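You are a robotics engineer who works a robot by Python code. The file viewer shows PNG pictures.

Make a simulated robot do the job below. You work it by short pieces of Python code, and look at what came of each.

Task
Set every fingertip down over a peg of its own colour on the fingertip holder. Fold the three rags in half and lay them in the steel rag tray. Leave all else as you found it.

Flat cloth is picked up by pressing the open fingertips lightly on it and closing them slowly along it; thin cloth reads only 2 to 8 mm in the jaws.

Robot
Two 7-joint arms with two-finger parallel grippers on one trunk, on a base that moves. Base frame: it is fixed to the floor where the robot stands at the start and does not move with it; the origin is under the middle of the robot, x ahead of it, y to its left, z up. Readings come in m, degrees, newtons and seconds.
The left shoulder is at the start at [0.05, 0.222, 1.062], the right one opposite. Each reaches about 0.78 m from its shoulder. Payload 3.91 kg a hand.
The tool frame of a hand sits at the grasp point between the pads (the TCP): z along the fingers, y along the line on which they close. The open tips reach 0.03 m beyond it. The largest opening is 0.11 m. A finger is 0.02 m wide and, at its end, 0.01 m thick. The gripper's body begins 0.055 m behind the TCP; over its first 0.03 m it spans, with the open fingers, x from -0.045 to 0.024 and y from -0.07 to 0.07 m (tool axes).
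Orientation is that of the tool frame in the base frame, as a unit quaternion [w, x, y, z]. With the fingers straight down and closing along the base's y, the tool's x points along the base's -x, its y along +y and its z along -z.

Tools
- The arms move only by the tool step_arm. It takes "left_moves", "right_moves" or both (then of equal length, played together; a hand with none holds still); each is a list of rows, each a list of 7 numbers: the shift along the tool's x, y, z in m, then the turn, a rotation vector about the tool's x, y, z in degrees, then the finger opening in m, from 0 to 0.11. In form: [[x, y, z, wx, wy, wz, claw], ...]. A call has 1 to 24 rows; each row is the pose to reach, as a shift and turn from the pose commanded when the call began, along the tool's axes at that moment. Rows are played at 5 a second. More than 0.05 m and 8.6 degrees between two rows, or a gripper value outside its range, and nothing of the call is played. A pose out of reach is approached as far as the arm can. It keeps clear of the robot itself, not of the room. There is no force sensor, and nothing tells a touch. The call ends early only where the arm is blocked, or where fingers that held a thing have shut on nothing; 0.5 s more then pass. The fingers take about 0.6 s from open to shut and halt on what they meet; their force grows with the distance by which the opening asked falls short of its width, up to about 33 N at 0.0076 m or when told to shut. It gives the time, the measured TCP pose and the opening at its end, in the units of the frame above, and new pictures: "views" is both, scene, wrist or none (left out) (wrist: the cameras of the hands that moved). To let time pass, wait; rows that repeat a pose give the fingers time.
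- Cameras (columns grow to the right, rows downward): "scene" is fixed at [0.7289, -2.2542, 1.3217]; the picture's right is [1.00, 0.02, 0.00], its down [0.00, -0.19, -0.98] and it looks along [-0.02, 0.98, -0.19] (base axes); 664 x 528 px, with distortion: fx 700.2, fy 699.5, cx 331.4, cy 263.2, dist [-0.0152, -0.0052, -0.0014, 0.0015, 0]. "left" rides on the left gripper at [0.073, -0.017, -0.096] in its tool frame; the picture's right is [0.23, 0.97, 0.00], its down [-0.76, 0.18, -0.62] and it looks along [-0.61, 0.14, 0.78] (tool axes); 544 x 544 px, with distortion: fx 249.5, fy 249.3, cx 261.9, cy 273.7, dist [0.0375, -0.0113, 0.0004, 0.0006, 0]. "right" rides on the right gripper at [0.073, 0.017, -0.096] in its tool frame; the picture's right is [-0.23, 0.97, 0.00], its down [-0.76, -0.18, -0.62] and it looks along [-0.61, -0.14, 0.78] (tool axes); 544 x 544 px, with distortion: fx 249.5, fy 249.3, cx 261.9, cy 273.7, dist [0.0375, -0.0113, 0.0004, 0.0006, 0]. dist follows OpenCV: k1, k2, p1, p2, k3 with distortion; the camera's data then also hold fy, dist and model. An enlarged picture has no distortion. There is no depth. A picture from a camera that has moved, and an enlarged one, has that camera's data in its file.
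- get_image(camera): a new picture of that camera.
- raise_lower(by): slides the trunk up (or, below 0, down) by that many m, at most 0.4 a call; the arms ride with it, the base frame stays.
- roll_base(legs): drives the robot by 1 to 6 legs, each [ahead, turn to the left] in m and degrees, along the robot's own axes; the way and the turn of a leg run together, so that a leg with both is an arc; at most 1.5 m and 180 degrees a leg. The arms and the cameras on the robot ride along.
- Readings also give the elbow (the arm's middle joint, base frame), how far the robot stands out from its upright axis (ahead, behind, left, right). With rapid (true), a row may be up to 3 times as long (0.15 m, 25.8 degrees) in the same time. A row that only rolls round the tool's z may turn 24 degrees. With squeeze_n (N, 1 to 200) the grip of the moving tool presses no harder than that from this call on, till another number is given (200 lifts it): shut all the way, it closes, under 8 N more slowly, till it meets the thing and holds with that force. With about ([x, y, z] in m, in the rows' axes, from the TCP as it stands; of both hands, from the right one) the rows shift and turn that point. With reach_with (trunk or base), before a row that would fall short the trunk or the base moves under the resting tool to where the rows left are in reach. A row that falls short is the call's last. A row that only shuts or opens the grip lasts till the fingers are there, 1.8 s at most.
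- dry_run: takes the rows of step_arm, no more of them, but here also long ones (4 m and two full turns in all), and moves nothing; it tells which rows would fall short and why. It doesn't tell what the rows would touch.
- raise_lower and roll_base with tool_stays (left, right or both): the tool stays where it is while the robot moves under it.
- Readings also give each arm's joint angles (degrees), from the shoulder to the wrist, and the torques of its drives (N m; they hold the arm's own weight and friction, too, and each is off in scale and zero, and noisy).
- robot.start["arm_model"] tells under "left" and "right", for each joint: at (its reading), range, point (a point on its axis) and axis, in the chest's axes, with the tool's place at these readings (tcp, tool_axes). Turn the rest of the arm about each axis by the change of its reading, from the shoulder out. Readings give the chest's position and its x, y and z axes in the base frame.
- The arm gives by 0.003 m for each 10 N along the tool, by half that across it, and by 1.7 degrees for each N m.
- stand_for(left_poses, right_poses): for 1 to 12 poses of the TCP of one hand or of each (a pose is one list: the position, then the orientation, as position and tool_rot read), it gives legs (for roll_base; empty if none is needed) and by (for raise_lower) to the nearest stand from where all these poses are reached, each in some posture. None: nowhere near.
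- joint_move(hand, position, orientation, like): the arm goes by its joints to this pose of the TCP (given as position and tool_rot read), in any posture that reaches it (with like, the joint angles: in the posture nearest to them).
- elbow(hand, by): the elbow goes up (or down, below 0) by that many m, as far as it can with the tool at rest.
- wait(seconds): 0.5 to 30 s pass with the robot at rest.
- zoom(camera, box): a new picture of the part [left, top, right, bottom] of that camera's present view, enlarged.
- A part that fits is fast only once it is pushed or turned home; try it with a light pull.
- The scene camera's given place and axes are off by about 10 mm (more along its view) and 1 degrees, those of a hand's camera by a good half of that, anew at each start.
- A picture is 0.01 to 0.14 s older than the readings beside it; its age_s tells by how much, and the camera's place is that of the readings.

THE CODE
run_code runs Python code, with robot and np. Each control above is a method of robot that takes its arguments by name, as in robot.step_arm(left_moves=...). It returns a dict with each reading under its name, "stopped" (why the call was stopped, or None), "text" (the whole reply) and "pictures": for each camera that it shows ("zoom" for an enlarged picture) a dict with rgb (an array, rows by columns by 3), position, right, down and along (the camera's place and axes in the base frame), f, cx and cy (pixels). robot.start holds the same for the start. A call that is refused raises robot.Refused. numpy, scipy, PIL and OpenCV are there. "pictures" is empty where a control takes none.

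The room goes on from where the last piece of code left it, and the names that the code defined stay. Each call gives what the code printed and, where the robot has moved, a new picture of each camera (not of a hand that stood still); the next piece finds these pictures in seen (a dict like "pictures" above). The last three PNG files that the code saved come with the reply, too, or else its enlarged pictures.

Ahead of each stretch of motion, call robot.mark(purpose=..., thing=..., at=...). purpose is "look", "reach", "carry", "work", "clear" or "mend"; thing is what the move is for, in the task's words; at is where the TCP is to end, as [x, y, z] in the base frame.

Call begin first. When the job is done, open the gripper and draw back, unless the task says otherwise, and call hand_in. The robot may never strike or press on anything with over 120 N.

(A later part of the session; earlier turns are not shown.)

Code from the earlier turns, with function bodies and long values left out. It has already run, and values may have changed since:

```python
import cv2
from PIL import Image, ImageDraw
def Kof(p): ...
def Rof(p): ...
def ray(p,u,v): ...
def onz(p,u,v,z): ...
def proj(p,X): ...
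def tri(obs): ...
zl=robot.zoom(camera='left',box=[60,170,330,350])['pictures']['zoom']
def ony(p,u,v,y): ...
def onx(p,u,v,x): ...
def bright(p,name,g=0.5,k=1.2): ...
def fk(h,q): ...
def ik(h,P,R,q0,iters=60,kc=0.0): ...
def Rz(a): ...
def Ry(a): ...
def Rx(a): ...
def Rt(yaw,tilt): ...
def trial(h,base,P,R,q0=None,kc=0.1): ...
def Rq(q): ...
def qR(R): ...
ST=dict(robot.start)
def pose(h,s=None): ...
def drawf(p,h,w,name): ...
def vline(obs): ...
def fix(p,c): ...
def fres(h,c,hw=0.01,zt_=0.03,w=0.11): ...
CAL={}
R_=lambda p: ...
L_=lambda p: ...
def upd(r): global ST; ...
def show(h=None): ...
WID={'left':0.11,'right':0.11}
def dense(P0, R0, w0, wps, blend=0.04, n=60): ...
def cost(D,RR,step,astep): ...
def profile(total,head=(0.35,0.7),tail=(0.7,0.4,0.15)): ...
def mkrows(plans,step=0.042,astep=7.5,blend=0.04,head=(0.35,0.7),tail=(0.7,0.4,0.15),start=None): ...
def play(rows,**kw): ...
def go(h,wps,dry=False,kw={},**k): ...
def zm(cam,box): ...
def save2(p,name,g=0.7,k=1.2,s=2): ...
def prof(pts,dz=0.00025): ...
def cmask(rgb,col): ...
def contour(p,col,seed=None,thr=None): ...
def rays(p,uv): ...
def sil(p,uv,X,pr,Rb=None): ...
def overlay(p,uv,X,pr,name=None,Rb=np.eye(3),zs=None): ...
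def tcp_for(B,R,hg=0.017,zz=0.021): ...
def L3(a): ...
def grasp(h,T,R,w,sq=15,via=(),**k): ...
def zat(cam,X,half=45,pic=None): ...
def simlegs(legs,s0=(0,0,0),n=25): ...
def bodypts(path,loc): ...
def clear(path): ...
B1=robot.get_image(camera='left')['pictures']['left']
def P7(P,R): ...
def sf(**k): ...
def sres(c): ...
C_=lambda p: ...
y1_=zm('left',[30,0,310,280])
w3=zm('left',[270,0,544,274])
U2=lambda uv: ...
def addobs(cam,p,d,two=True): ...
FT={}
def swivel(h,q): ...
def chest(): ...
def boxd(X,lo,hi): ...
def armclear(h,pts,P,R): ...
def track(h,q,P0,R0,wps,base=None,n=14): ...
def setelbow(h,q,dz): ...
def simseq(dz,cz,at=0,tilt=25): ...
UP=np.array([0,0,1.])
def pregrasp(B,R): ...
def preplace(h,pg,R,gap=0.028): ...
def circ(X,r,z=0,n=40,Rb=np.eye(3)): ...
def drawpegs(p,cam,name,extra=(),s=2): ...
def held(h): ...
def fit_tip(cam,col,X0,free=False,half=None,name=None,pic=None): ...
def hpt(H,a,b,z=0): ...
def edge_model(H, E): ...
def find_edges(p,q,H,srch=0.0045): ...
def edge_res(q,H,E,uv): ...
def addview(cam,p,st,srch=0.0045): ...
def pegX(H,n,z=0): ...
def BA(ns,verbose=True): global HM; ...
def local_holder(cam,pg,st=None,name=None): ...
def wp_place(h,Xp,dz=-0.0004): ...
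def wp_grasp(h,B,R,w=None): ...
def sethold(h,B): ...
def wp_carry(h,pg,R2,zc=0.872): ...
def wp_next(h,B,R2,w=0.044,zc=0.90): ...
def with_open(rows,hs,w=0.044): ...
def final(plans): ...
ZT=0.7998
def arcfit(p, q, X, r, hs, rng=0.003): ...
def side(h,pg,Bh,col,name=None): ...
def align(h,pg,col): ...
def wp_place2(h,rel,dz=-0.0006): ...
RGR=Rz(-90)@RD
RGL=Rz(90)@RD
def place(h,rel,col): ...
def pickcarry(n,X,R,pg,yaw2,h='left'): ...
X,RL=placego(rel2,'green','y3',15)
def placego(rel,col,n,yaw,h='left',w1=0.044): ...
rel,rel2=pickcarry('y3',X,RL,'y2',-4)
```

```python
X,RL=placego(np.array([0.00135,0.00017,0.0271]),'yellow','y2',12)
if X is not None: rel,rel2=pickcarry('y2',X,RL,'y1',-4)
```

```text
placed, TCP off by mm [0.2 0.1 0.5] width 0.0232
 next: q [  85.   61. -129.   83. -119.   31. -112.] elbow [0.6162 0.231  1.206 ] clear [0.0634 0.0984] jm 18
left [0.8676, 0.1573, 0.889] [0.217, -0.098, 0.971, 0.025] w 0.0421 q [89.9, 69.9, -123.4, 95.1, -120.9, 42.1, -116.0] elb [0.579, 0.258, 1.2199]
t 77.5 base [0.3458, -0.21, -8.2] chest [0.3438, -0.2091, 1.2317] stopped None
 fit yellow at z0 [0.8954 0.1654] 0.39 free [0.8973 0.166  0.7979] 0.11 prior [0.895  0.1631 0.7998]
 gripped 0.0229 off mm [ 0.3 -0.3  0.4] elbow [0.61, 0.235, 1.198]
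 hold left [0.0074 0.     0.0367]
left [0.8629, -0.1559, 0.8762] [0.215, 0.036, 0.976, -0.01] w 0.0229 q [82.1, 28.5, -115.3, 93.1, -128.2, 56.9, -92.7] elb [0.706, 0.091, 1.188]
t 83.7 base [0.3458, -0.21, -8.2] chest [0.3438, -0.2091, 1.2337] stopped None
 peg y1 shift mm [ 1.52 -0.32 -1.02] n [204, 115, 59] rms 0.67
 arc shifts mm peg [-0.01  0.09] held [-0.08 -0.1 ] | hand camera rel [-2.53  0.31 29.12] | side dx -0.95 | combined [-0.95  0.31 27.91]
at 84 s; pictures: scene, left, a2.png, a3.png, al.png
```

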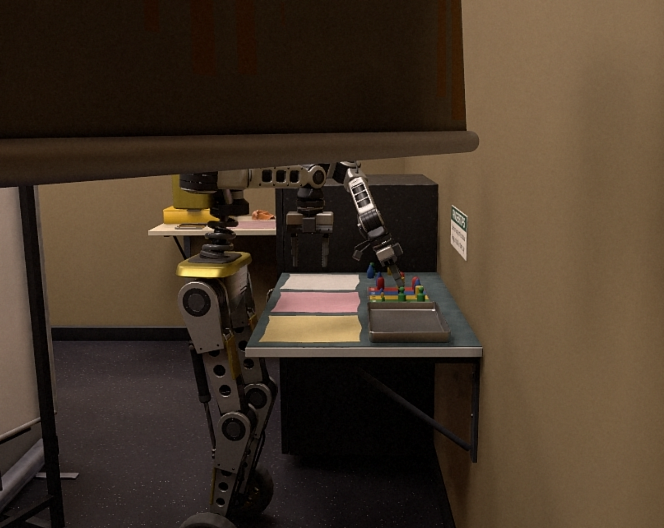

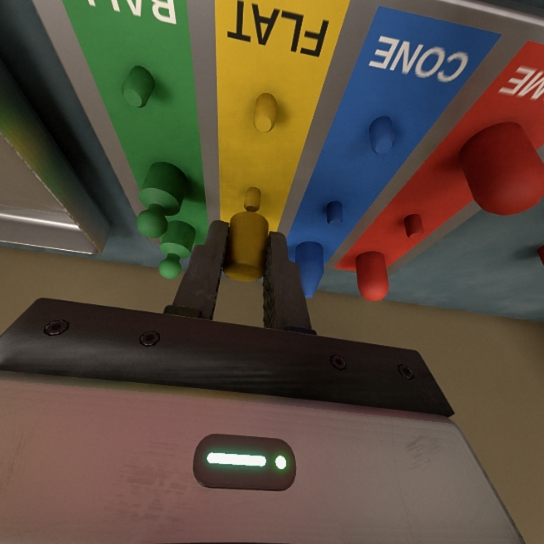

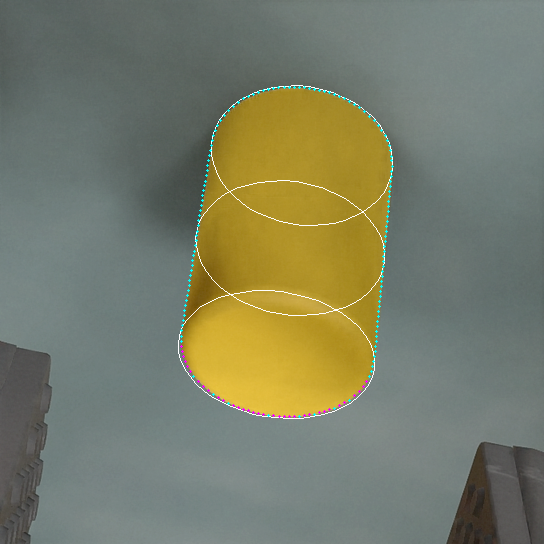

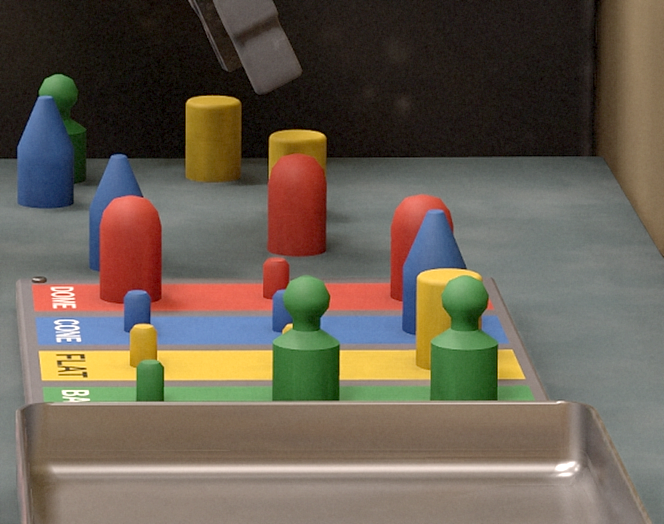

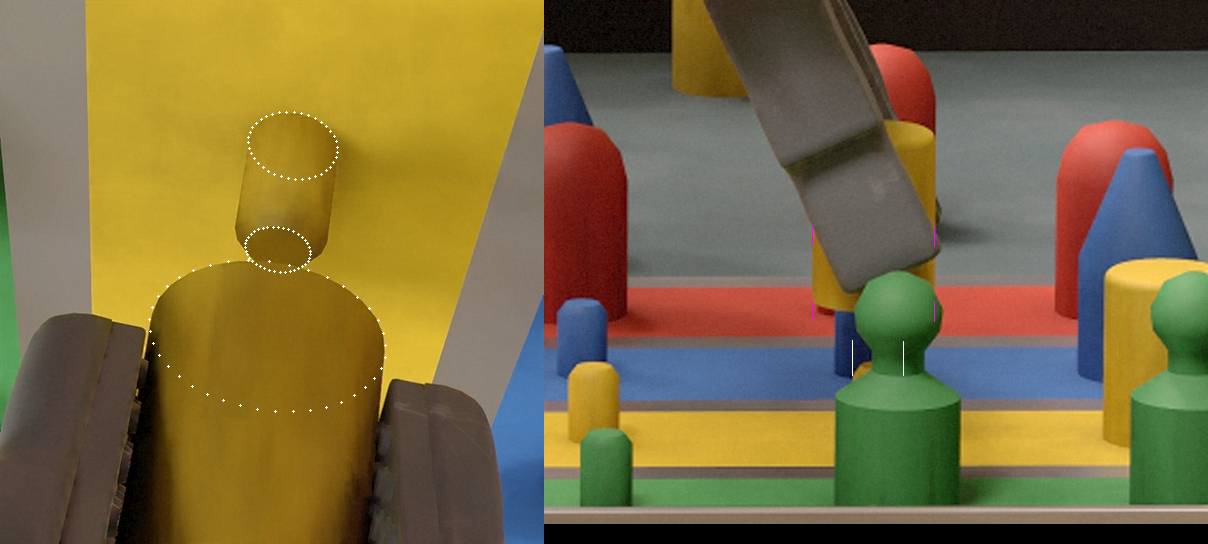

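```python
X,RL=placego(rel2,'yellow','b2',2)
if X is not None: rel,rel2=pickcarry('b2',X,RL,'b1',-4)
```

```text
placed, TCP off by mm [0.1 0.5 0.3] width 0.0229
 next: q [  80.   63. -125.  107. -144.   43.  -94.] elbow [0.6046 0.239  1.1974] clear [0.0521 0.1538] jm 20
left [0.788, 0.0609, 0.889] [0.217, -0.019, 0.976, 0.005] w 0.045 q [85.7, 71.2, -122.1, 118.1, -139.4, 51.3, -100.1] elb [0.573, 0.262, 1.214]
t 87.8 base [0.3458, -0.21, -8.2] chest [0.3438, -0.2092, 1.2327] stopped None
 fit blue at z0 [0.8164 0.0638] 0.44 free [0.8148 0.0636 0.8016] 0.48 prior [0.8169 0.0624 0.7998]
 gripped 0.0232 off mm [ 0.3 -0.1 -0.2] elbow [0.599, 0.242, 1.192]
 hold left [ 0.0074 -0.      0.0361]
left [0.8646, -0.1008, 0.8757] [0.216, 0.033, 0.976, -0.007] w 0.0232 q [82.6, 37.7, -115.9, 97.4, -129.5, 54.6, -96.5] elb [0.689, 0.136, 1.192]
t 93.2 base [0.3458, -0.21, -8.2] chest [0.3439, -0.2093, 1.2319] stopped None
 peg b1 shift mm [ 0.83 -0.28 -1.05] n [184, 112, 58] rms 0.62
 arc shifts mm peg [0.62 0.06] held [-0.9  -0.12] | hand camera rel [-1.71 -0.33 29.22] | side dx -0.11 | combined [-0.11 -0.31 27.98]
at 93 s; pictures: scene, left, a2.png, a3.png, al.png
```

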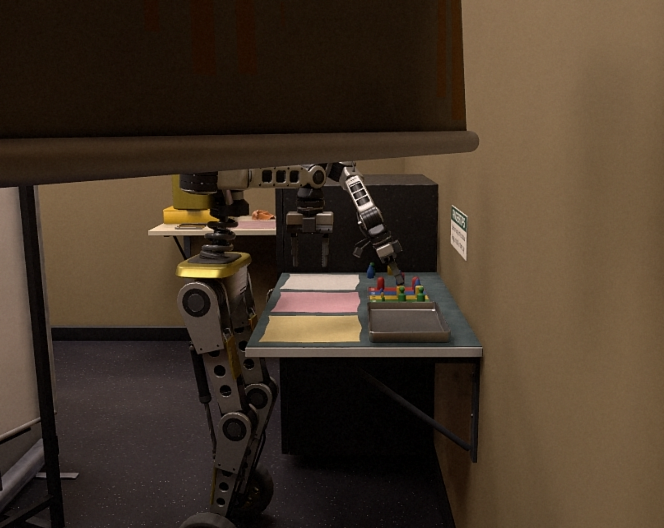

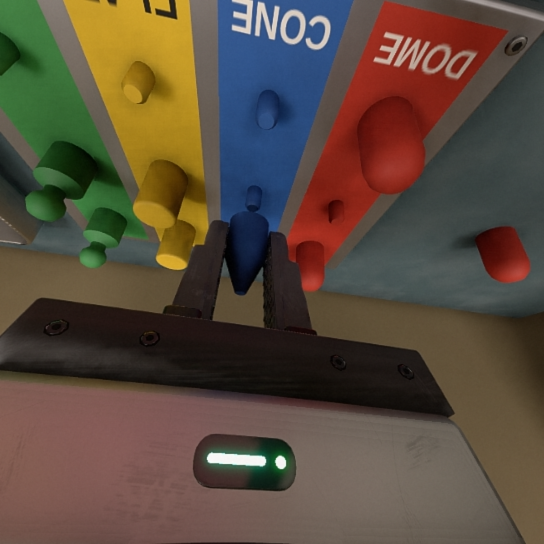

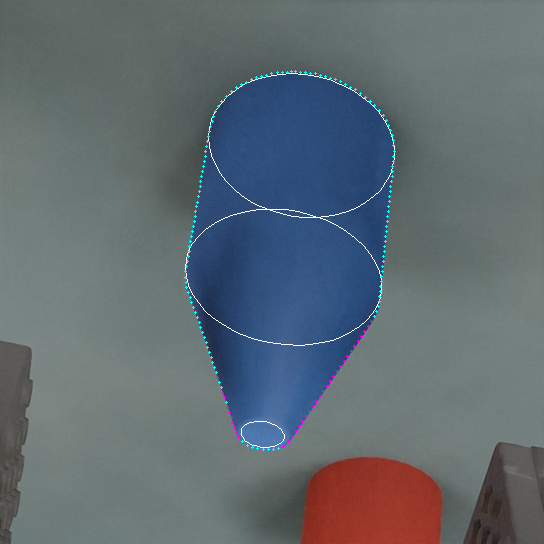

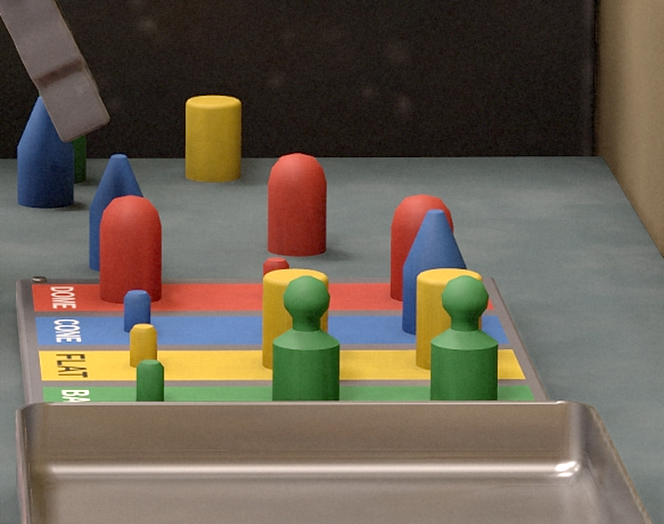

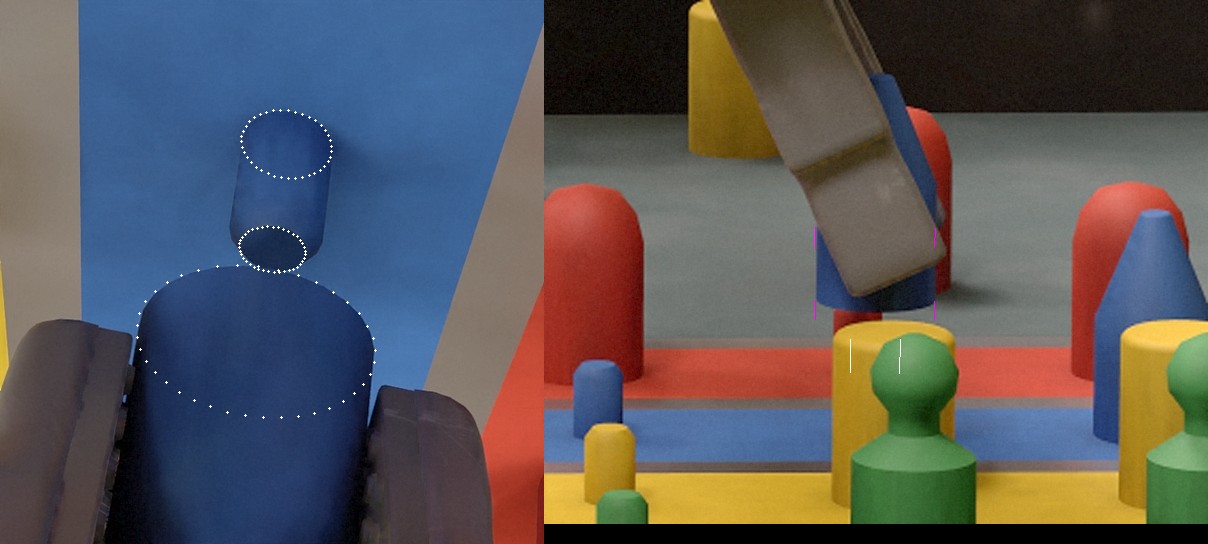

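```python
X,RL=placego(rel2,'blue','r1',4)
if X is not None: rel,rel2=pickcarry('r1',X,RL,'r1',-2)
```

```text
placed, TCP off by mm [0.1 0.2 0.5] width 0.0232
 next: q [  80.   58. -121.   89. -127.   37. -111.] elbow [0.6248 0.2215 1.1926] clear [0.0608 0.1366] jm 26
left [0.8617, 0.0911, 0.8881] [0.218, -0.033, 0.975, 0.008] w 0.0432 q [86.8, 65.6, -119.9, 100.7, -125.9, 44.7, -112.7] elb [0.598, 0.246, 1.215]
t 97.1 base [0.3458, -0.21, -8.2] chest [0.3438, -0.2091, 1.2323] stopped None
 fit red at z0 [0.8903 0.0937] 0.22 free [0.8908 0.0938 0.7993] 0.16 prior [0.8901 0.0928 0.7998]
 gripped 0.0232 off mm [-0.1 -0.2 -0.4] elbow [0.624, 0.222, 1.191]
 hold left [ 0.0067 -0.      0.0361]
left [0.8633, -0.0446, 0.8755] [0.216, 0.014, 0.976, -0.006] w 0.0232 q [84.0, 46.3, -118.2, 100.4, -130.4, 51.3, -98.5] elb [0.667, 0.175, 1.199]
t 102.3 base [0.3458, -0.21, -8.2] chest [0.3439, -0.2091, 1.2317] stopped None
 peg r1 shift mm [ 1.09 -0.03 -0.59] n [137, 76, 54] rms 0.76
 arc shifts mm peg [0.38 0.01] held [-0.22 -0.02] | hand camera rel [-1.58 -0.06 28.84] | side dx -0.26 | combined [-0.26  0.   27.82]
at 102 s; pictures: scene, left, a2.png, a3.png, al.png
```

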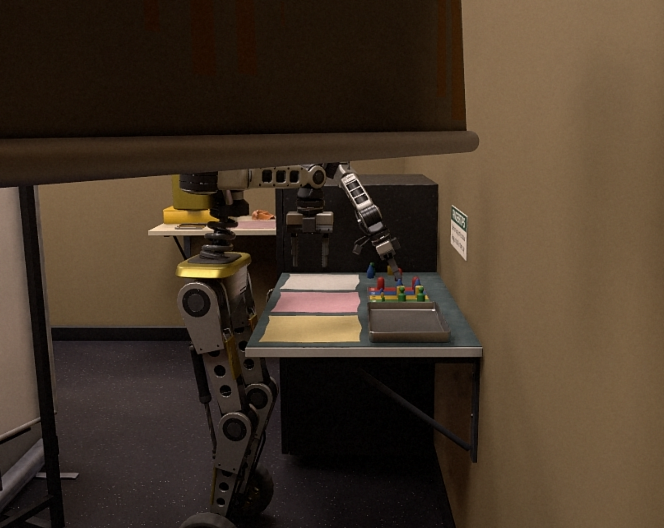

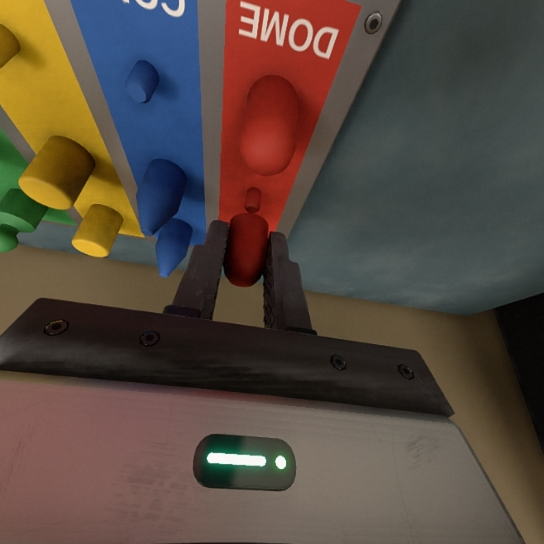

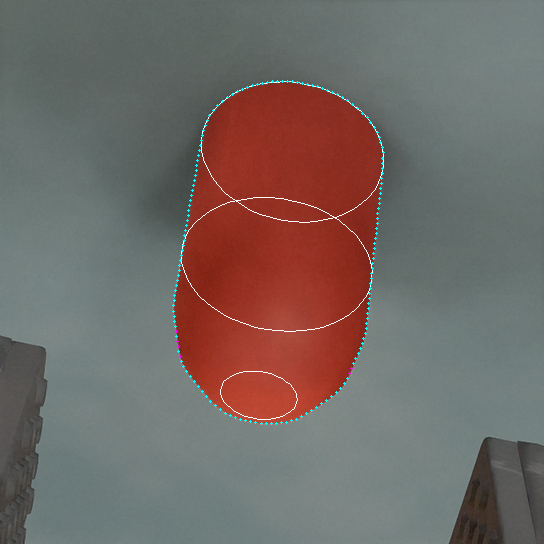

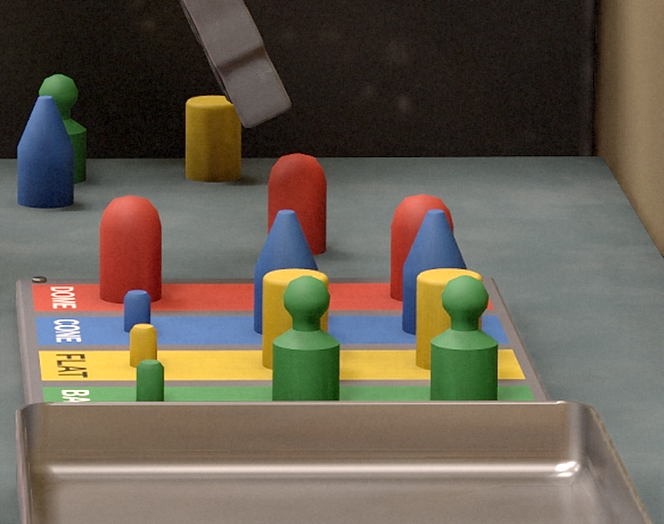

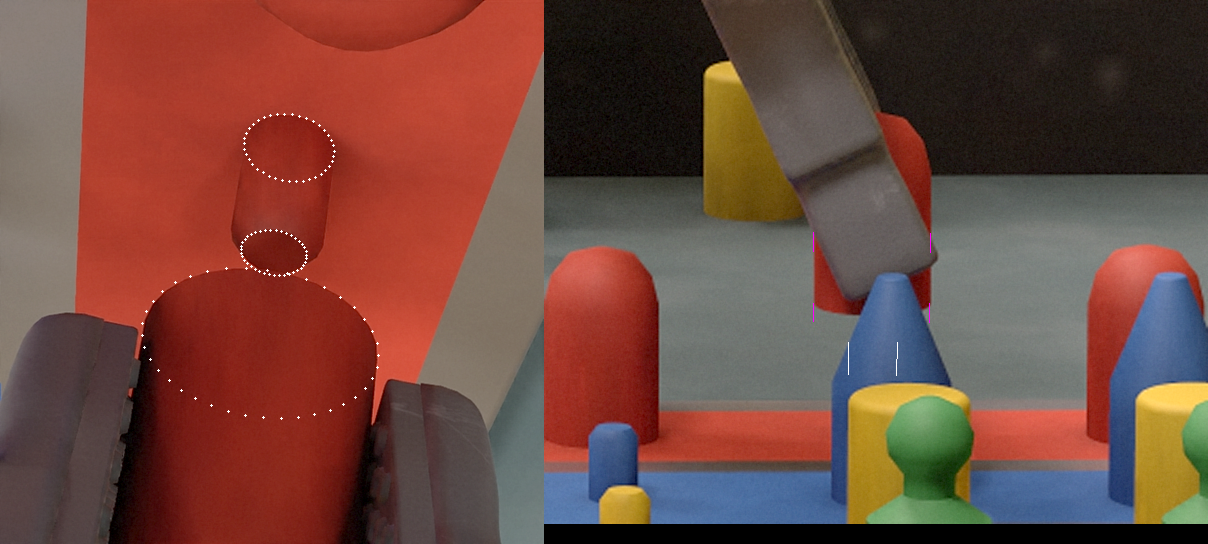

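```python
X,RL=placego(rel2,'red','b1',22,w1=0.040)
pl=robot.get_image(camera='left')['pictures']['left']
for n in('g1','y1'):
    Xn,_,_=fit_tip('left',FT[n][0],FT[n][1],pic=pl);FT[n]=(FT[n][0],Xn)
w5=zm('left',[0,0,544,300])
```

```text
placed, TCP off by mm [ 0.4 -0.1  0.3] width 0.0232
 next: q [  82.   78. -127.  104. -142.   41.  -91.] elbow [0.5406 0.2776 1.2082] clear [0.0318 0.1548] jm 20
left [0.7644, 0.1776, 0.8888] [0.217, -0.184, 0.958, 0.042] w 0.0393 q [84.9, 87.0, -121.5, 115.4, -138.2, 49.8, -98.1] elb [0.497, 0.293, 1.22]
t 106.5 base [0.3458, -0.21, -8.2] chest [0.3438, -0.2092, 1.2331] stopped None
 fit blue at z0 [0.7901 0.1901] 0.4 free [0.7885 0.1894 0.8016] 0.45 prior [0.7908 0.1875 0.7998]
 fit green at z0 [0.7962 0.2384] 0.49 free [0.7962 0.2384 0.7998] 0.49 prior [0.7975 0.2356 0.7998]
 fit yellow at z0 [0.8635 0.2425] 0.18 free [0.8644 0.243  0.7992] 0.18 prior [0.8646 0.2396 0.7998]
at 107 s; pictures: scene, left, a2.png, a3.png
```

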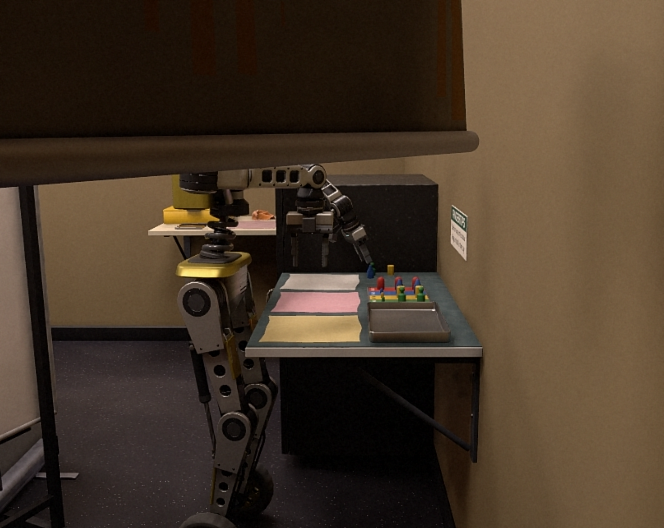

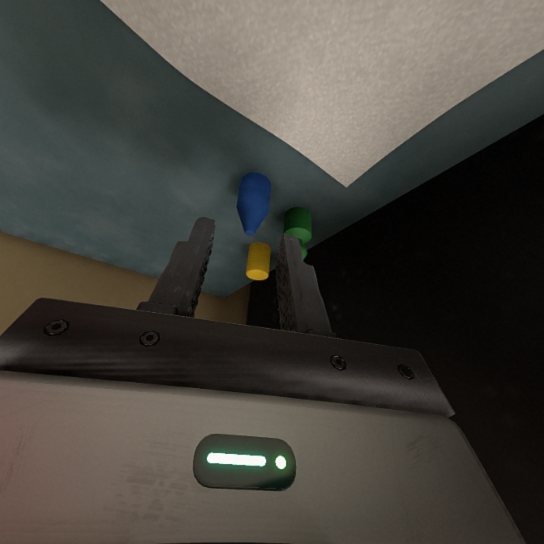

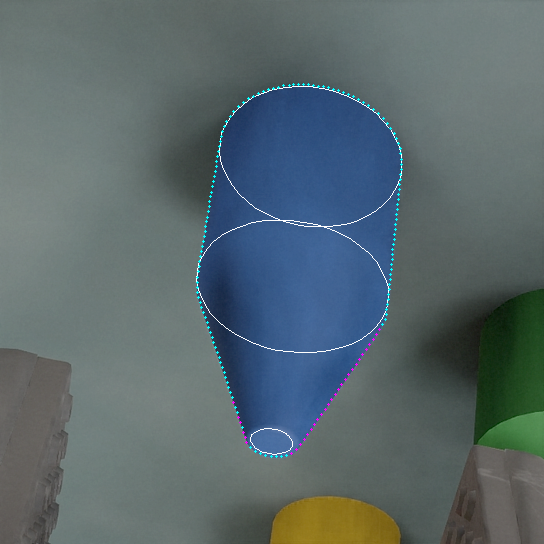

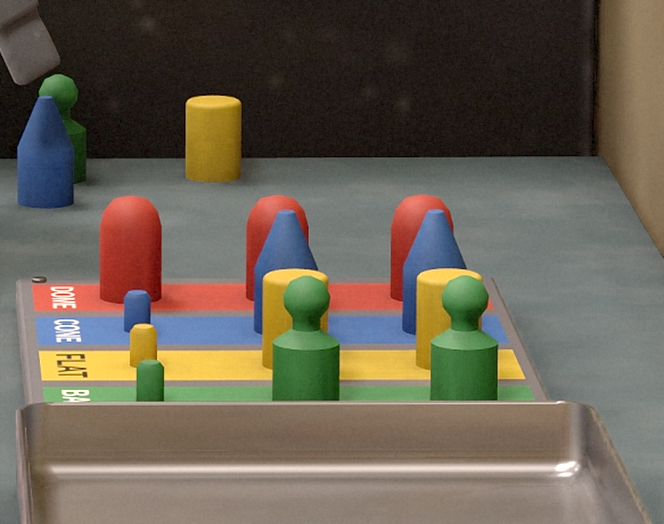

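```python
rel,rel2=pickcarry('b1',X,RL,'b0',-2)
```

```text
gripped 0.0234 off mm [ 0.5 -0.3  0.3] elbow [0.537, 0.279, 1.206]
 hold left [0.0075 0.     0.0365]
left [0.808, -0.1009, 0.8755] [0.216, 0.018, 0.976, -0.003] w 0.0234 q [79.9, 41.2, -115.0, 109.8, -137.7, 62.4, -86.1] elb [0.678, 0.153, 1.182]
t 112.6 base [0.3458, -0.21, -8.2] chest [0.3439, -0.2093, 1.2319] stopped None
 peg b0 shift mm [ 0.78 -0.15 -0.89] n [194, 127, 68] rms 0.86
 arc shifts mm peg [0.6 0.1] held [-1.   -0.16] | hand camera rel [-2.27 -0.3  28.4 ] | side dx -0.97 | combined [-0.97 -0.24 27.39]
at 113 s; pictures: scene, left, al.png
```

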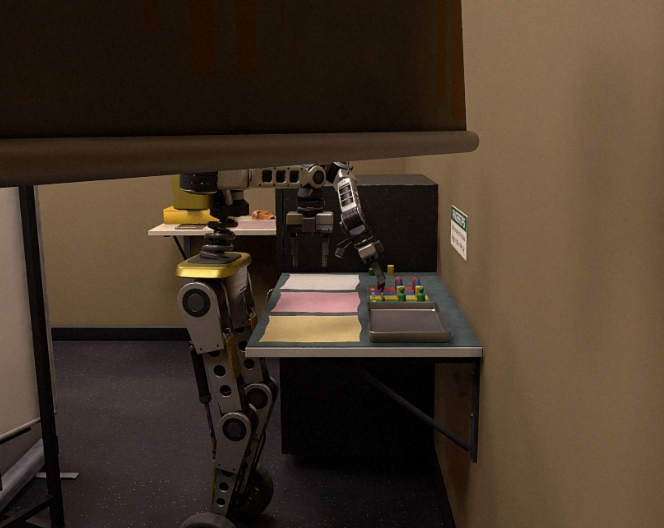

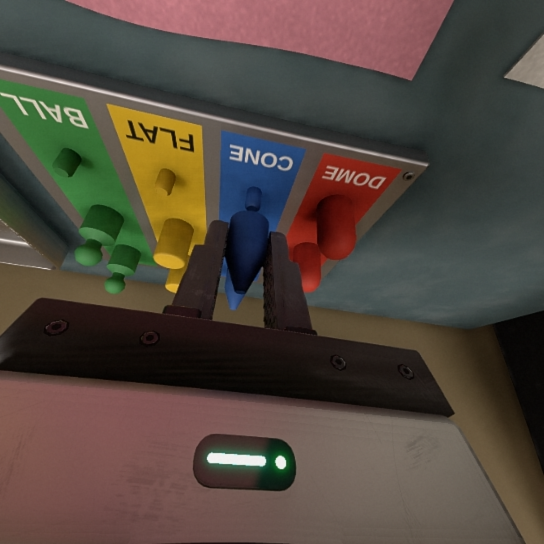

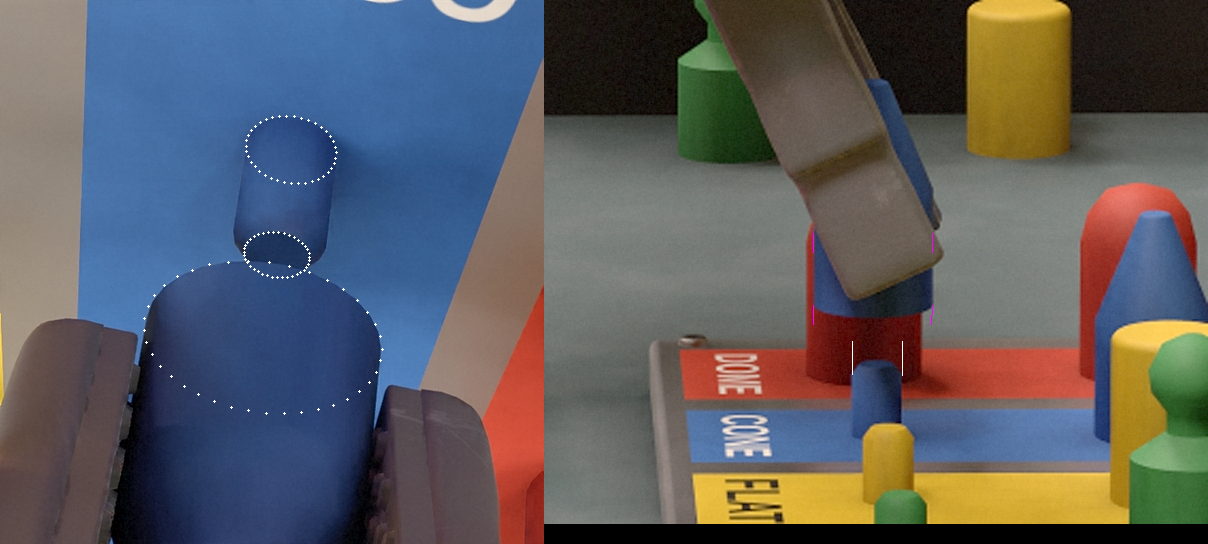

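```python
X,RL=placego(rel2,'blue','y1',33,w1=0.042)
if X is not None: rel,rel2=pickcarry('y1',X,RL,'y0',0)
```

```text
placed, TCP off by mm [-0.5  0.3  0.6] width 0.0234
 next: q [  78.   69. -120.   82. -122.   39. -101.] elbow [0.5796 0.2563 1.197 ] clear [0.0277 0.144 ] jm 23
left [0.8399, 0.2267, 0.8871] [0.208, -0.278, 0.936, 0.063] w 0.0424 q [81.5, 76.9, -113.8, 94.1, -124.0, 49.0, -102.3] elb [0.546, 0.275, 1.213]
t 117.4 base [0.3458, -0.21, -8.2] chest [0.3438, -0.2092, 1.2332] stopped None
 fit yellow at z0 [0.8639 0.2429] 0.3 free [0.8649 0.2437 0.7986] 0.14 prior [0.8635 0.2425 0.7998]
 gripped 0.0232 off mm [-0.2  0.3  0.4] elbow [0.578, 0.257, 1.197]
 hold left [0.0072 0.0001 0.0368]
left [0.8091, -0.1574, 0.875] [0.216, -0.002, 0.976, -0.001] w 0.0232 q [79.2, 30.3, -113.4, 104.3, -135.2, 66.6, -80.3] elb [0.701, 0.1, 1.174]
t 124.1 base [0.3458, -0.21, -8.2] chest [0.3439, -0.2092, 1.2323] stopped None
 peg y0 shift mm [ 0.57 -0.29 -0.79] n [144, 111, 65] rms 0.67
 arc shifts mm peg [0.65 0.05] held [-0.27 -0.31] | hand camera rel [ 0.09 -0.61 27.72] | side dx 1.43 | combined [ 1.43 -0.51 26.69]
at 124 s; pictures: scene, left, a2.png, a3.png, al.png
```

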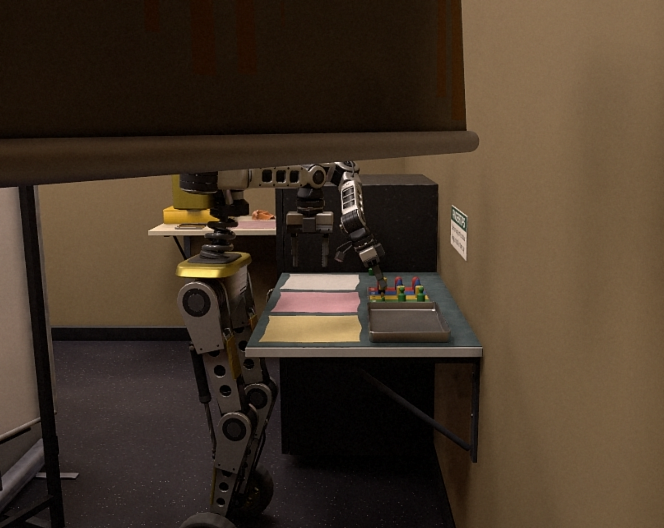

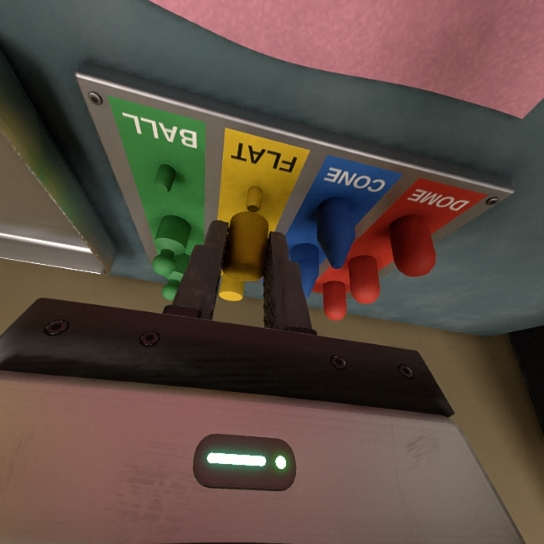

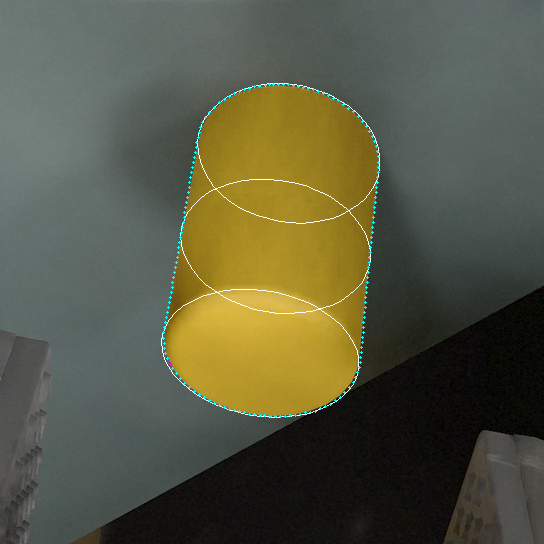

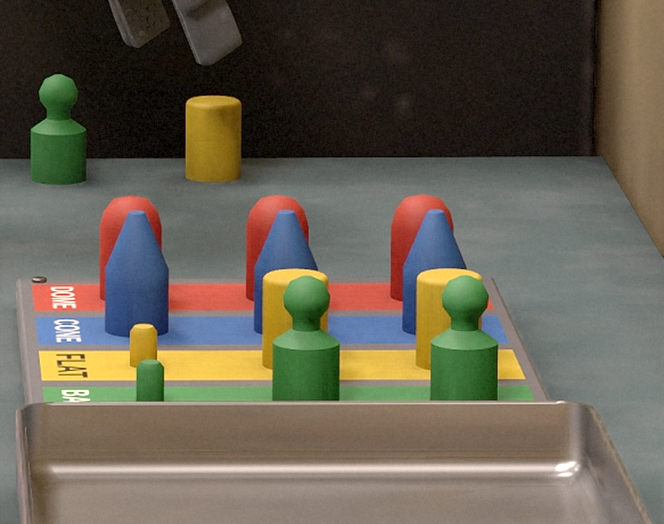

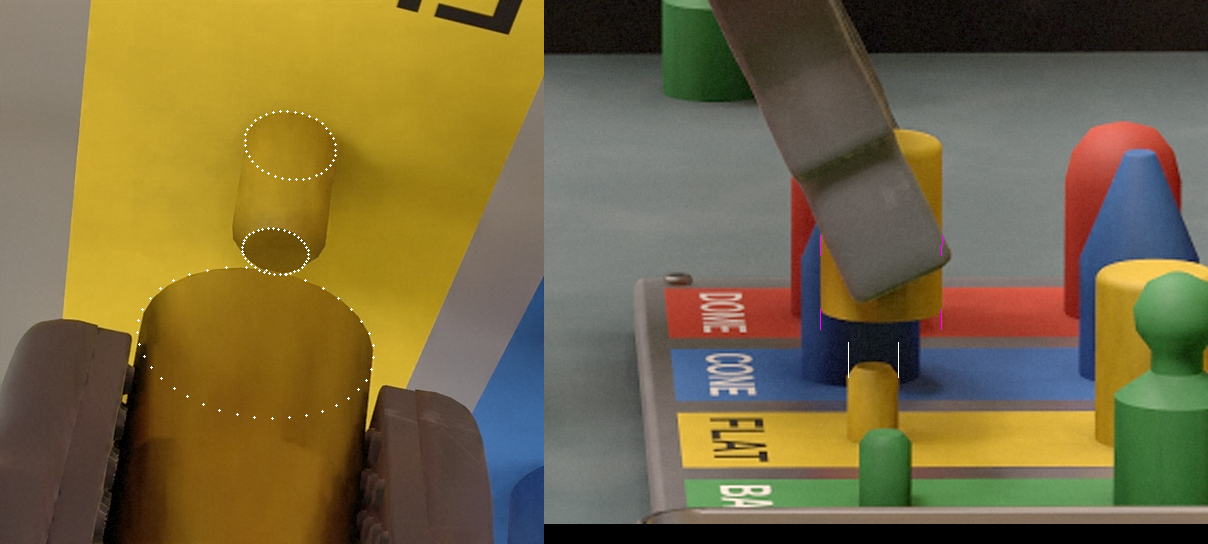

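```python
X,RL=placego(rel2,'yellow','g1',38,w1=0.042)
if X is not None:
    W6=robot.get_image(camera='left')['pictures']['left'];save2(W6,'a2.png',s=1)
    rel,rel2=pickcarry('g1',X,RL,'g0',2)
```

```text
placed, TCP off by mm [-0.1  0.1  0.6] width 0.0232
 next: q [  79.   78. -124.   97. -135.   44.  -85.] elbow [0.5394 0.2778 1.2072] clear [0.0268 0.2057] jm 23
left [0.7742, 0.2221, 0.8866] [0.203, -0.318, 0.924, 0.069] w 0.0423 q [81.5, 86.2, -116.3, 108.3, -132.8, 53.3, -90.7] elb [0.501, 0.292, 1.218]
t 129.1 base [0.3458, -0.21, -8.2] chest [0.3438, -0.2091, 1.2321] stopped None
 fit green at z0 [0.7963 0.239 ] 0.26 free [0.7952 0.238  0.8013] 0.26 prior [0.7962 0.2384 0.7998]
 gripped 0.0232 off mm [ 0.2 -0.5  0.5] elbow [0.54, 0.278, 1.207]
 hold left [ 0.0072 -0.      0.0369]
left [0.8081, -0.2127, 0.8758] [0.216, -0.017, 0.976, 0.002] w 0.0232 q [78.6, 19.7, -112.0, 97.2, -131.9, 69.6, -76.9] elb [0.712, 0.047, 1.169]
t 136.3 base [0.3458, -0.21, -8.2] chest [0.3439, -0.2092, 1.2326] stopped None
 peg g0 shift mm [ 0.67 -0.19 -0.92] n [139, 87, 44] rms 0.79
 arc shifts mm peg [0.61 0.11] held [-0.27 -0.24] | hand camera rel [-1.    0.01 28.51] | side dx 0.42 | combined [ 0.42  0.17 27.41]
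at 136 s; pictures: scene, left, a3.png, a2.png, al.png
```

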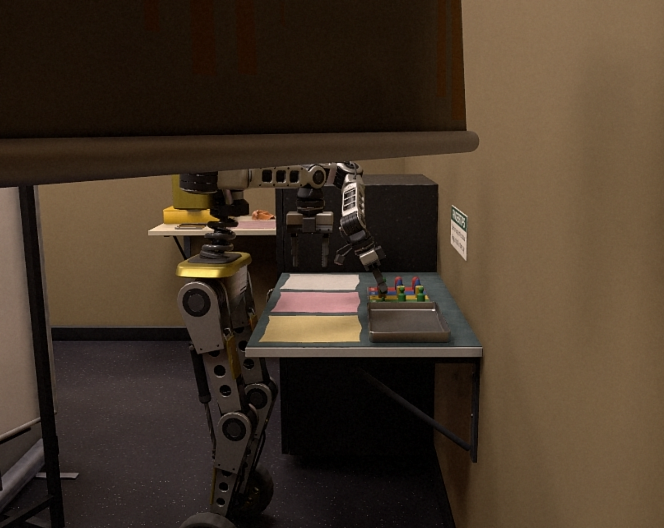

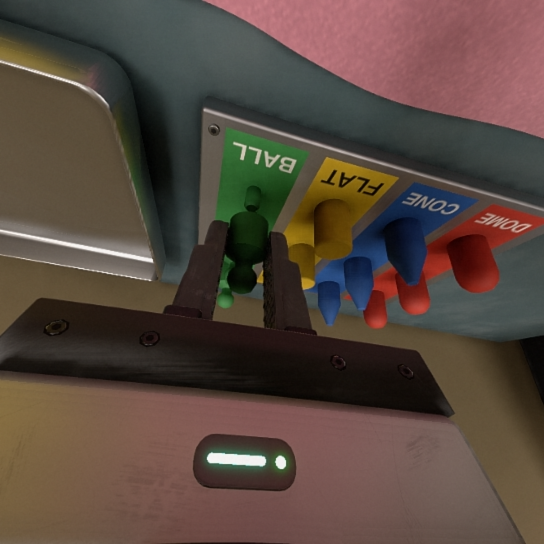

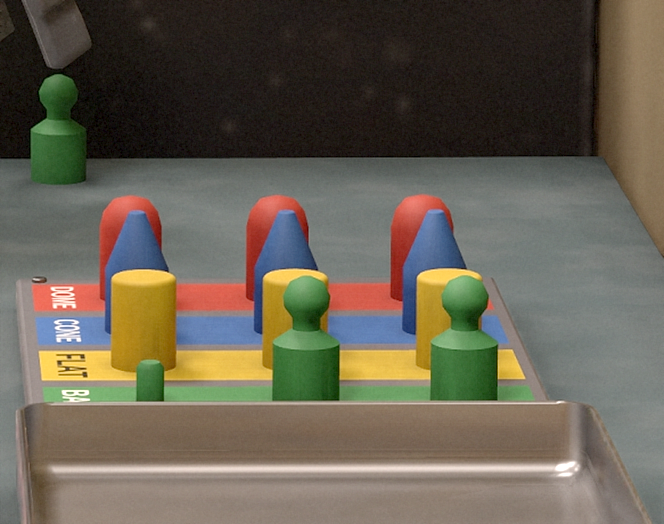

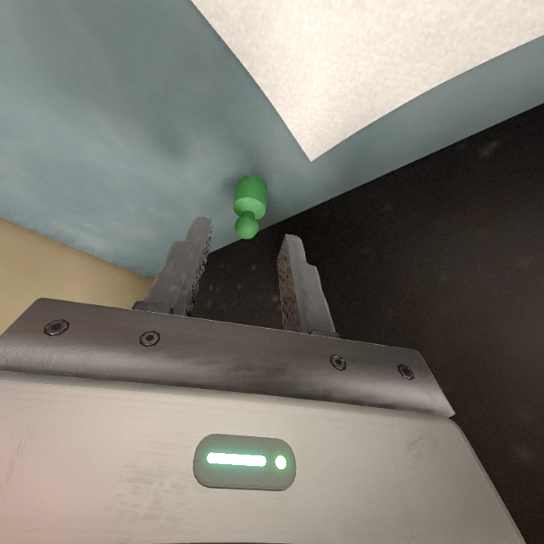

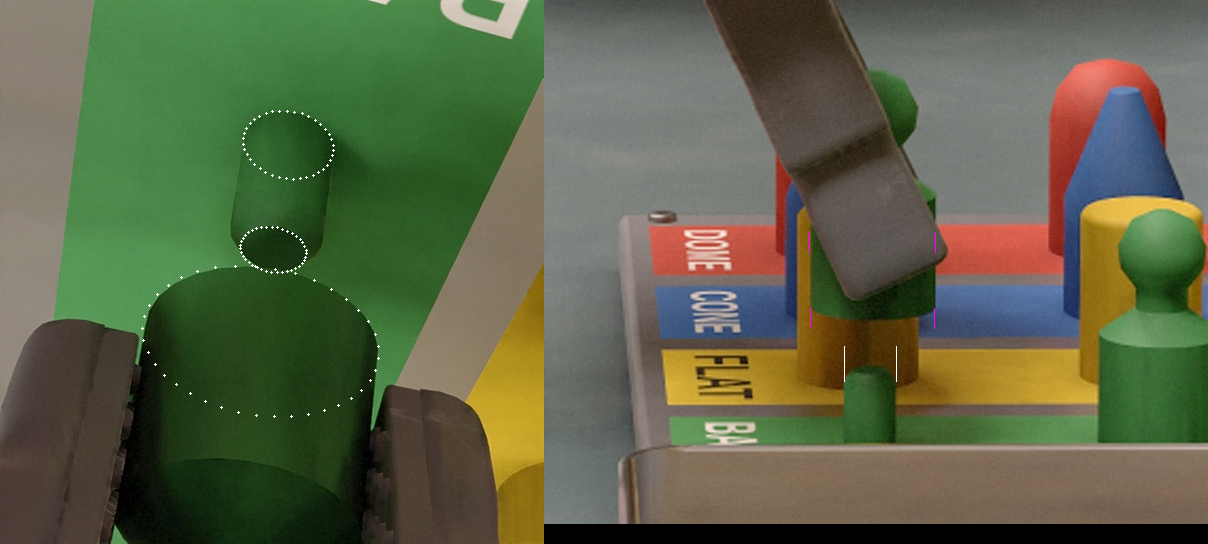

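```python
ok=place('left',rel2,'green');print(ok)
RR_=robot.get_image(camera='right')['pictures']['right']
def ortho(p,cam,z=0.801,x0=0.44,x1=1.04,y0=-0.64,y1=0.30,res=0.001):
    q=fix(p,CAL[cam]);xs=np.arange(x1,x0,-res);ys=np.arange(y1,y0,-res);Xg,Yg=np.meshgrid(xs,ys,indexing='ij');Pn=np.stack([Xg,Yg,0*Xg+z],-1).reshape(-1,3)
    c=(Pn-q['position'])@Rof(q).T;n=c[:,:2]/np.maximum(c[:,2:],1e-3);d=q.get('dist',np.zeros(5));r2=(n**2).sum(1);bad=(c[:,2]<0.02)|(r2>2.4)
    f=1+d[0]*r2+d[1]*r2**2;xd=n[:,0]*f+2*d[2]*n[:,0]*n[:,1]+d[3]*(r2+2*n[:,0]**2);yd=n[:,1]*f+d[2]*(r2+2*n[:,1]**2)+2*d[3]*n[:,0]*n[:,1]
    u=xd*q['f']+q['cx'];v=yd*q.get('fy',q['f'])+q['cy'];u[bad]=-10
    return cv2.remap(p['rgb'],u.reshape(Xg.shape).astype('f4'),v.reshape(Xg.shape).astype('f4'),cv2.INTER_LINEAR)
def grid(a,x1=1.04,y1=0.30,res=0.001,st=0.05):
    im=Image.fromarray(a);d=ImageDraw.Draw(im)
    for x in np.arange(np.floor(x1/st)*st,x1-a.shape[0]*res,-st): r=(x1-x)/res;d.line([(0,r),(a.shape[1],r)],fill=(0,255,255));d.text((2,r),'%.2f'%x,fill=(255,255,255))
    for y in np.arange(np.floor(y1/st+1e-6)*st,y1-a.shape[1]*res,-st): c=(y1-y)/res;d.line([(c,0),(c,a.shape[0])],fill=(0,255,255));d.text((c+2,2),'%.2f'%y,fill=(255,255,255))
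    return im
o1=ortho(y1_,'left');o2=ortho(B1,'left');o3=ortho(zl,'left');o4=ortho(w3,'left')
O=o2.copy();O[:,610:]=o1[:,610:];O[:,:300]=o3[:,:300];O[:420,:300]=o4[:420,:300]
grid(O).save('a1.png')
print('whiteboard foot end',[onz(R_(RR_),*uv,z) for z in(0.09,0.11) for uv in[(78,83)]])
zf3=zm('right',[0,0,140,140]);save2(zf3,'a2.png',0.5,s=1)
```

```text
placed, TCP off by mm [0.1 0.1 0.6] width 0.0231
True
whiteboard foot end [array([ 0.0484, -0.3784,  0.09  ]), array([ 0.0601, -0.3804,  0.11  ])]
at 137 s; pictures: scene, left, a1.png, a2.png
```

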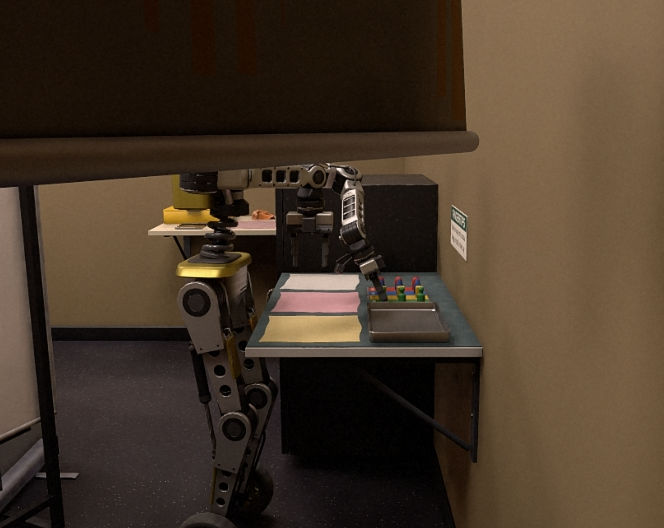

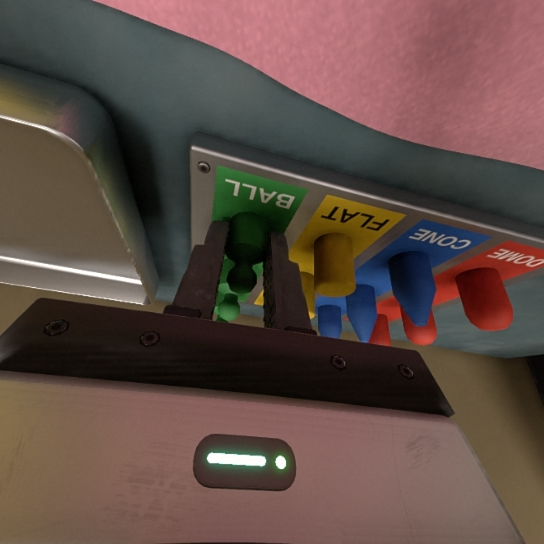

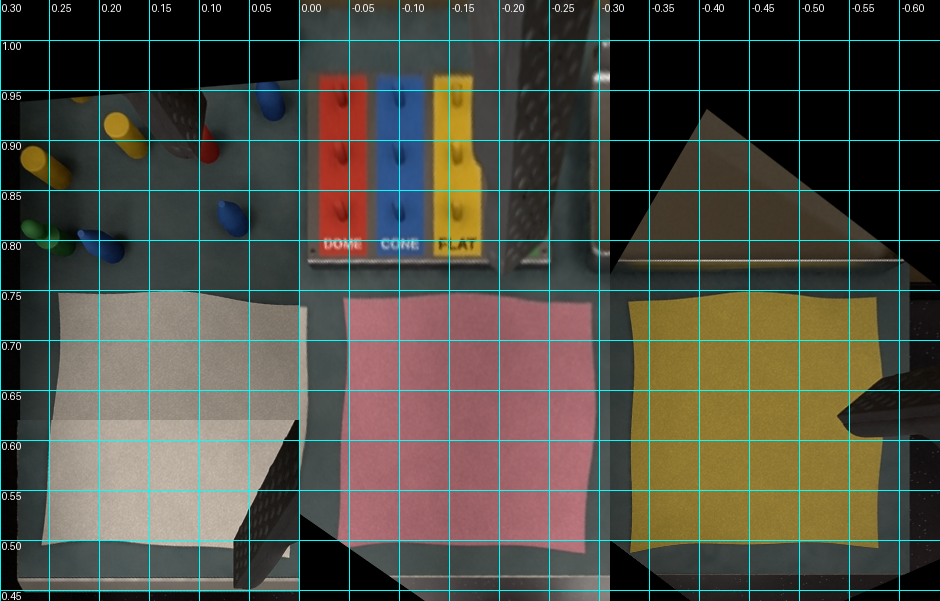

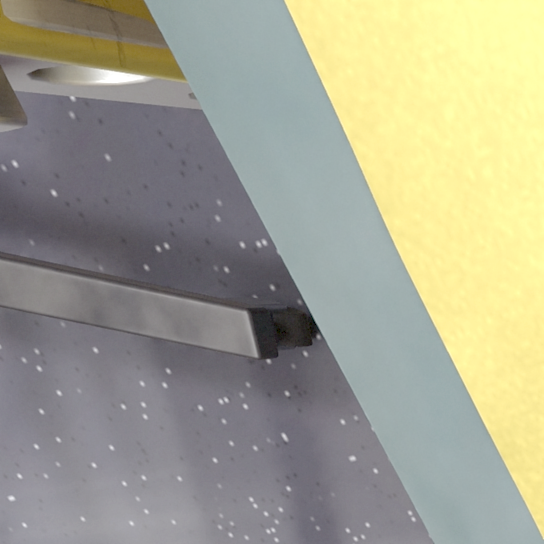

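```python
def Rrag(h,tilt=0,yaw=0): return Rz(yaw)@Ry(-tilt)@(RGL if h=='left' else RGR)
def tipwp(h,c,z,tilt=0,yaw=0,w=0.0,half=0.103,bl=None):
    R=Rrag(h,tilt,yaw);tip=np.array([c[0],c[1],z])+Rz(yaw)@np.array([0,half if h=='left' else -half,0])
    return (tip-0.03*R[:,2],R,w)+(() if bl is None else(bl,))
def simrag(c,yaw,st,base=None):
    out={}
    for h in('left','right'):
        q,P,R=st[h];txt=[]
        for nm,w in[('pre',tipwp(h,c,0.86,0,yaw)),('pinch',tipwp(h,c,0.80,0,yaw)),('lift',tipwp(h,c,0.95,0,yaw)),('over',tipwp(h,(0.94,-0.437),0.95,20)),('touch',tipwp(h,(0.94,-0.437),0.905,20)),('end',tipwp(h,(0.82,-0.437),0.81,25)),('up',tipwp(h,(0.80,-0.437),0.88,20))]:
            q,pts,cl,e,jm=track(h,q,P,R,[w],base,12);P,R=w[0],w[1];print(h,nm,np.round(q),pts[3],np.round(cl,3),round(e,4),round(jm))
        out[h]=(q,P,R)
    return out
st={h:(np.array(ST[h+'_joint angles']),*pose(h)) for h in('left','right')}
st=simrag((0.619,-0.455),0,st);print();st=simrag((0.619,-0.167),-1.5,st)
```

```text
left pre [  56.   -3.  -89.   93. -123.   94.   12.] [ 0.6642 -0.0672  1.069 ] [0.225 0.211] 0.0 20
left pinch [  52.   -3.  -93.   85. -128.   87.    9.] [ 0.6493 -0.0664  1.0489] [0.279 0.314] 0.0 20
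left lift [  63.   -5.  -80.   99. -115.  105.   16.] [ 0.681  -0.0782  1.1032] [0.279 0.297] 0.0 10
left over [  77.   -8.  -80.   43. -125.   78.  -29.] [ 0.6981 -0.0986  1.1699] [0.279 0.059] 0.0001 10
left touch [  73.  -10.  -82.   37. -127.   73.  -31.] [ 0.6891 -0.1082  1.1505] [0.279 0.059] 0.0001 13
left end [  60.   -1.  -94.   69. -144.   76.   -1.] [ 0.6743 -0.0596  1.0814] [0.279 0.059] 0.0 13
left up [  65.    1.  -88.   80. -135.   86.   -2.] [ 0.6911 -0.0481  1.1081] [0.279 0.189] 0.0001 20
right pre [  72.   74. -103.  121. -111.   67.  -46.] [ 0.4166 -0.7273  1.1972] [0.713 0.343] 0.0 15
right pinch [  66.   68. -106.  113. -117.   59.  -44.] [ 0.4364 -0.7192  1.1751] [0.713 0.347] 0.0001 23
right lift [ 83.  79. -96. 128. -99.  81. -48.] [ 0.3946 -0.7325  1.2207] [0.713 0.347] 0.0 16
right over [  82.   35.  -91.   63. -101.   64.  -67.] [ 0.5911 -0.6233  1.1965] [0.713 0.059] 0.0 16
right touch [  78.   33.  -92.   60. -103.   59.  -68.] [ 0.5934 -0.6152  1.1758] [0.713 0.059] 0.0 51
right end [  65.   51.  -98.   91. -129.   45.  -40.] [ 0.5123 -0.6781  1.1443] [0.713 0.059] 0.0 35
right up [  74.   56.  -96.  101. -118.   57.  -45.] [ 0.4996 -0.6953  1.1793] [0.713 0.189] 0.0001 35

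left pre [  53.   57.  -90.  136. -126.   83.   -3.] [0.5997 0.2202 1.125 ] [0.045 0.199] 0.0001 8
left pinch [  47.   54.  -94.  127. -134.   76.   -4.] [0.5947 0.2113 1.1021] [0.045 0.344] 0.0001 8
left lift [  64.   59.  -80.  143. -108.   93.    0.] [0.6121 0.2243 1.1601] [0.043 0.344] 0.0087 1
left over [  78.   -8.  -82.   43. -122.   77.  -29.] [ 0.6993 -0.0982  1.1743] [0.047 0.059] 0.0087 1
left touch [  74.  -10.  -84.   37. -124.   72.  -30.] [ 0.6903 -0.1079  1.1541] [0.279 0.059] 0.0 13
left end [  61.   -1.  -96.   69. -141.   74.    0.] [ 0.6782 -0.0608  1.0887] [0.279 0.059] 0.0 13
left up [  67.    1.  -90.   80. -132.   85.   -1.] [ 0.695  -0.0485  1.1171] [0.279 0.189] 0.0001 22
right pre [  65.   20.  -99.  117. -119.   86.    3.] [ 0.6056 -0.5569  1.1105] [0.499 0.199] 0.0001 25
right pinch [  60.   19. -104.  109. -125.   79.    0.] [ 0.5941 -0.5505  1.0847] [0.499 0.349] 0.0 27
right lift [  74.   20.  -89.  124. -105.   95.    6.] [ 0.6218 -0.5581  1.1525] [0.499 0.349] 0.0 20
right over [  78.   34.  -83.   63. -106.   67.  -68.] [ 0.5891 -0.6224  1.1822] [0.499 0.059] 0.0 20
right touch [  74.   33.  -84.   60. -107.   62.  -68.] [ 0.5904 -0.6144  1.1624] [0.713 0.059] 0.0 48
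right end [  59.   51.  -90.   91. -130.   48.  -44.] [ 0.5032 -0.6776  1.1292] [0.713 0.059] 0.0 34
right up [  67.   56.  -88.  101. -120.   60.  -47.] [ 0.4931 -0.6948  1.1629] [0.713 0.189] 0.0001 34
at 137 s; pictures: none, as the robot has not moved
```

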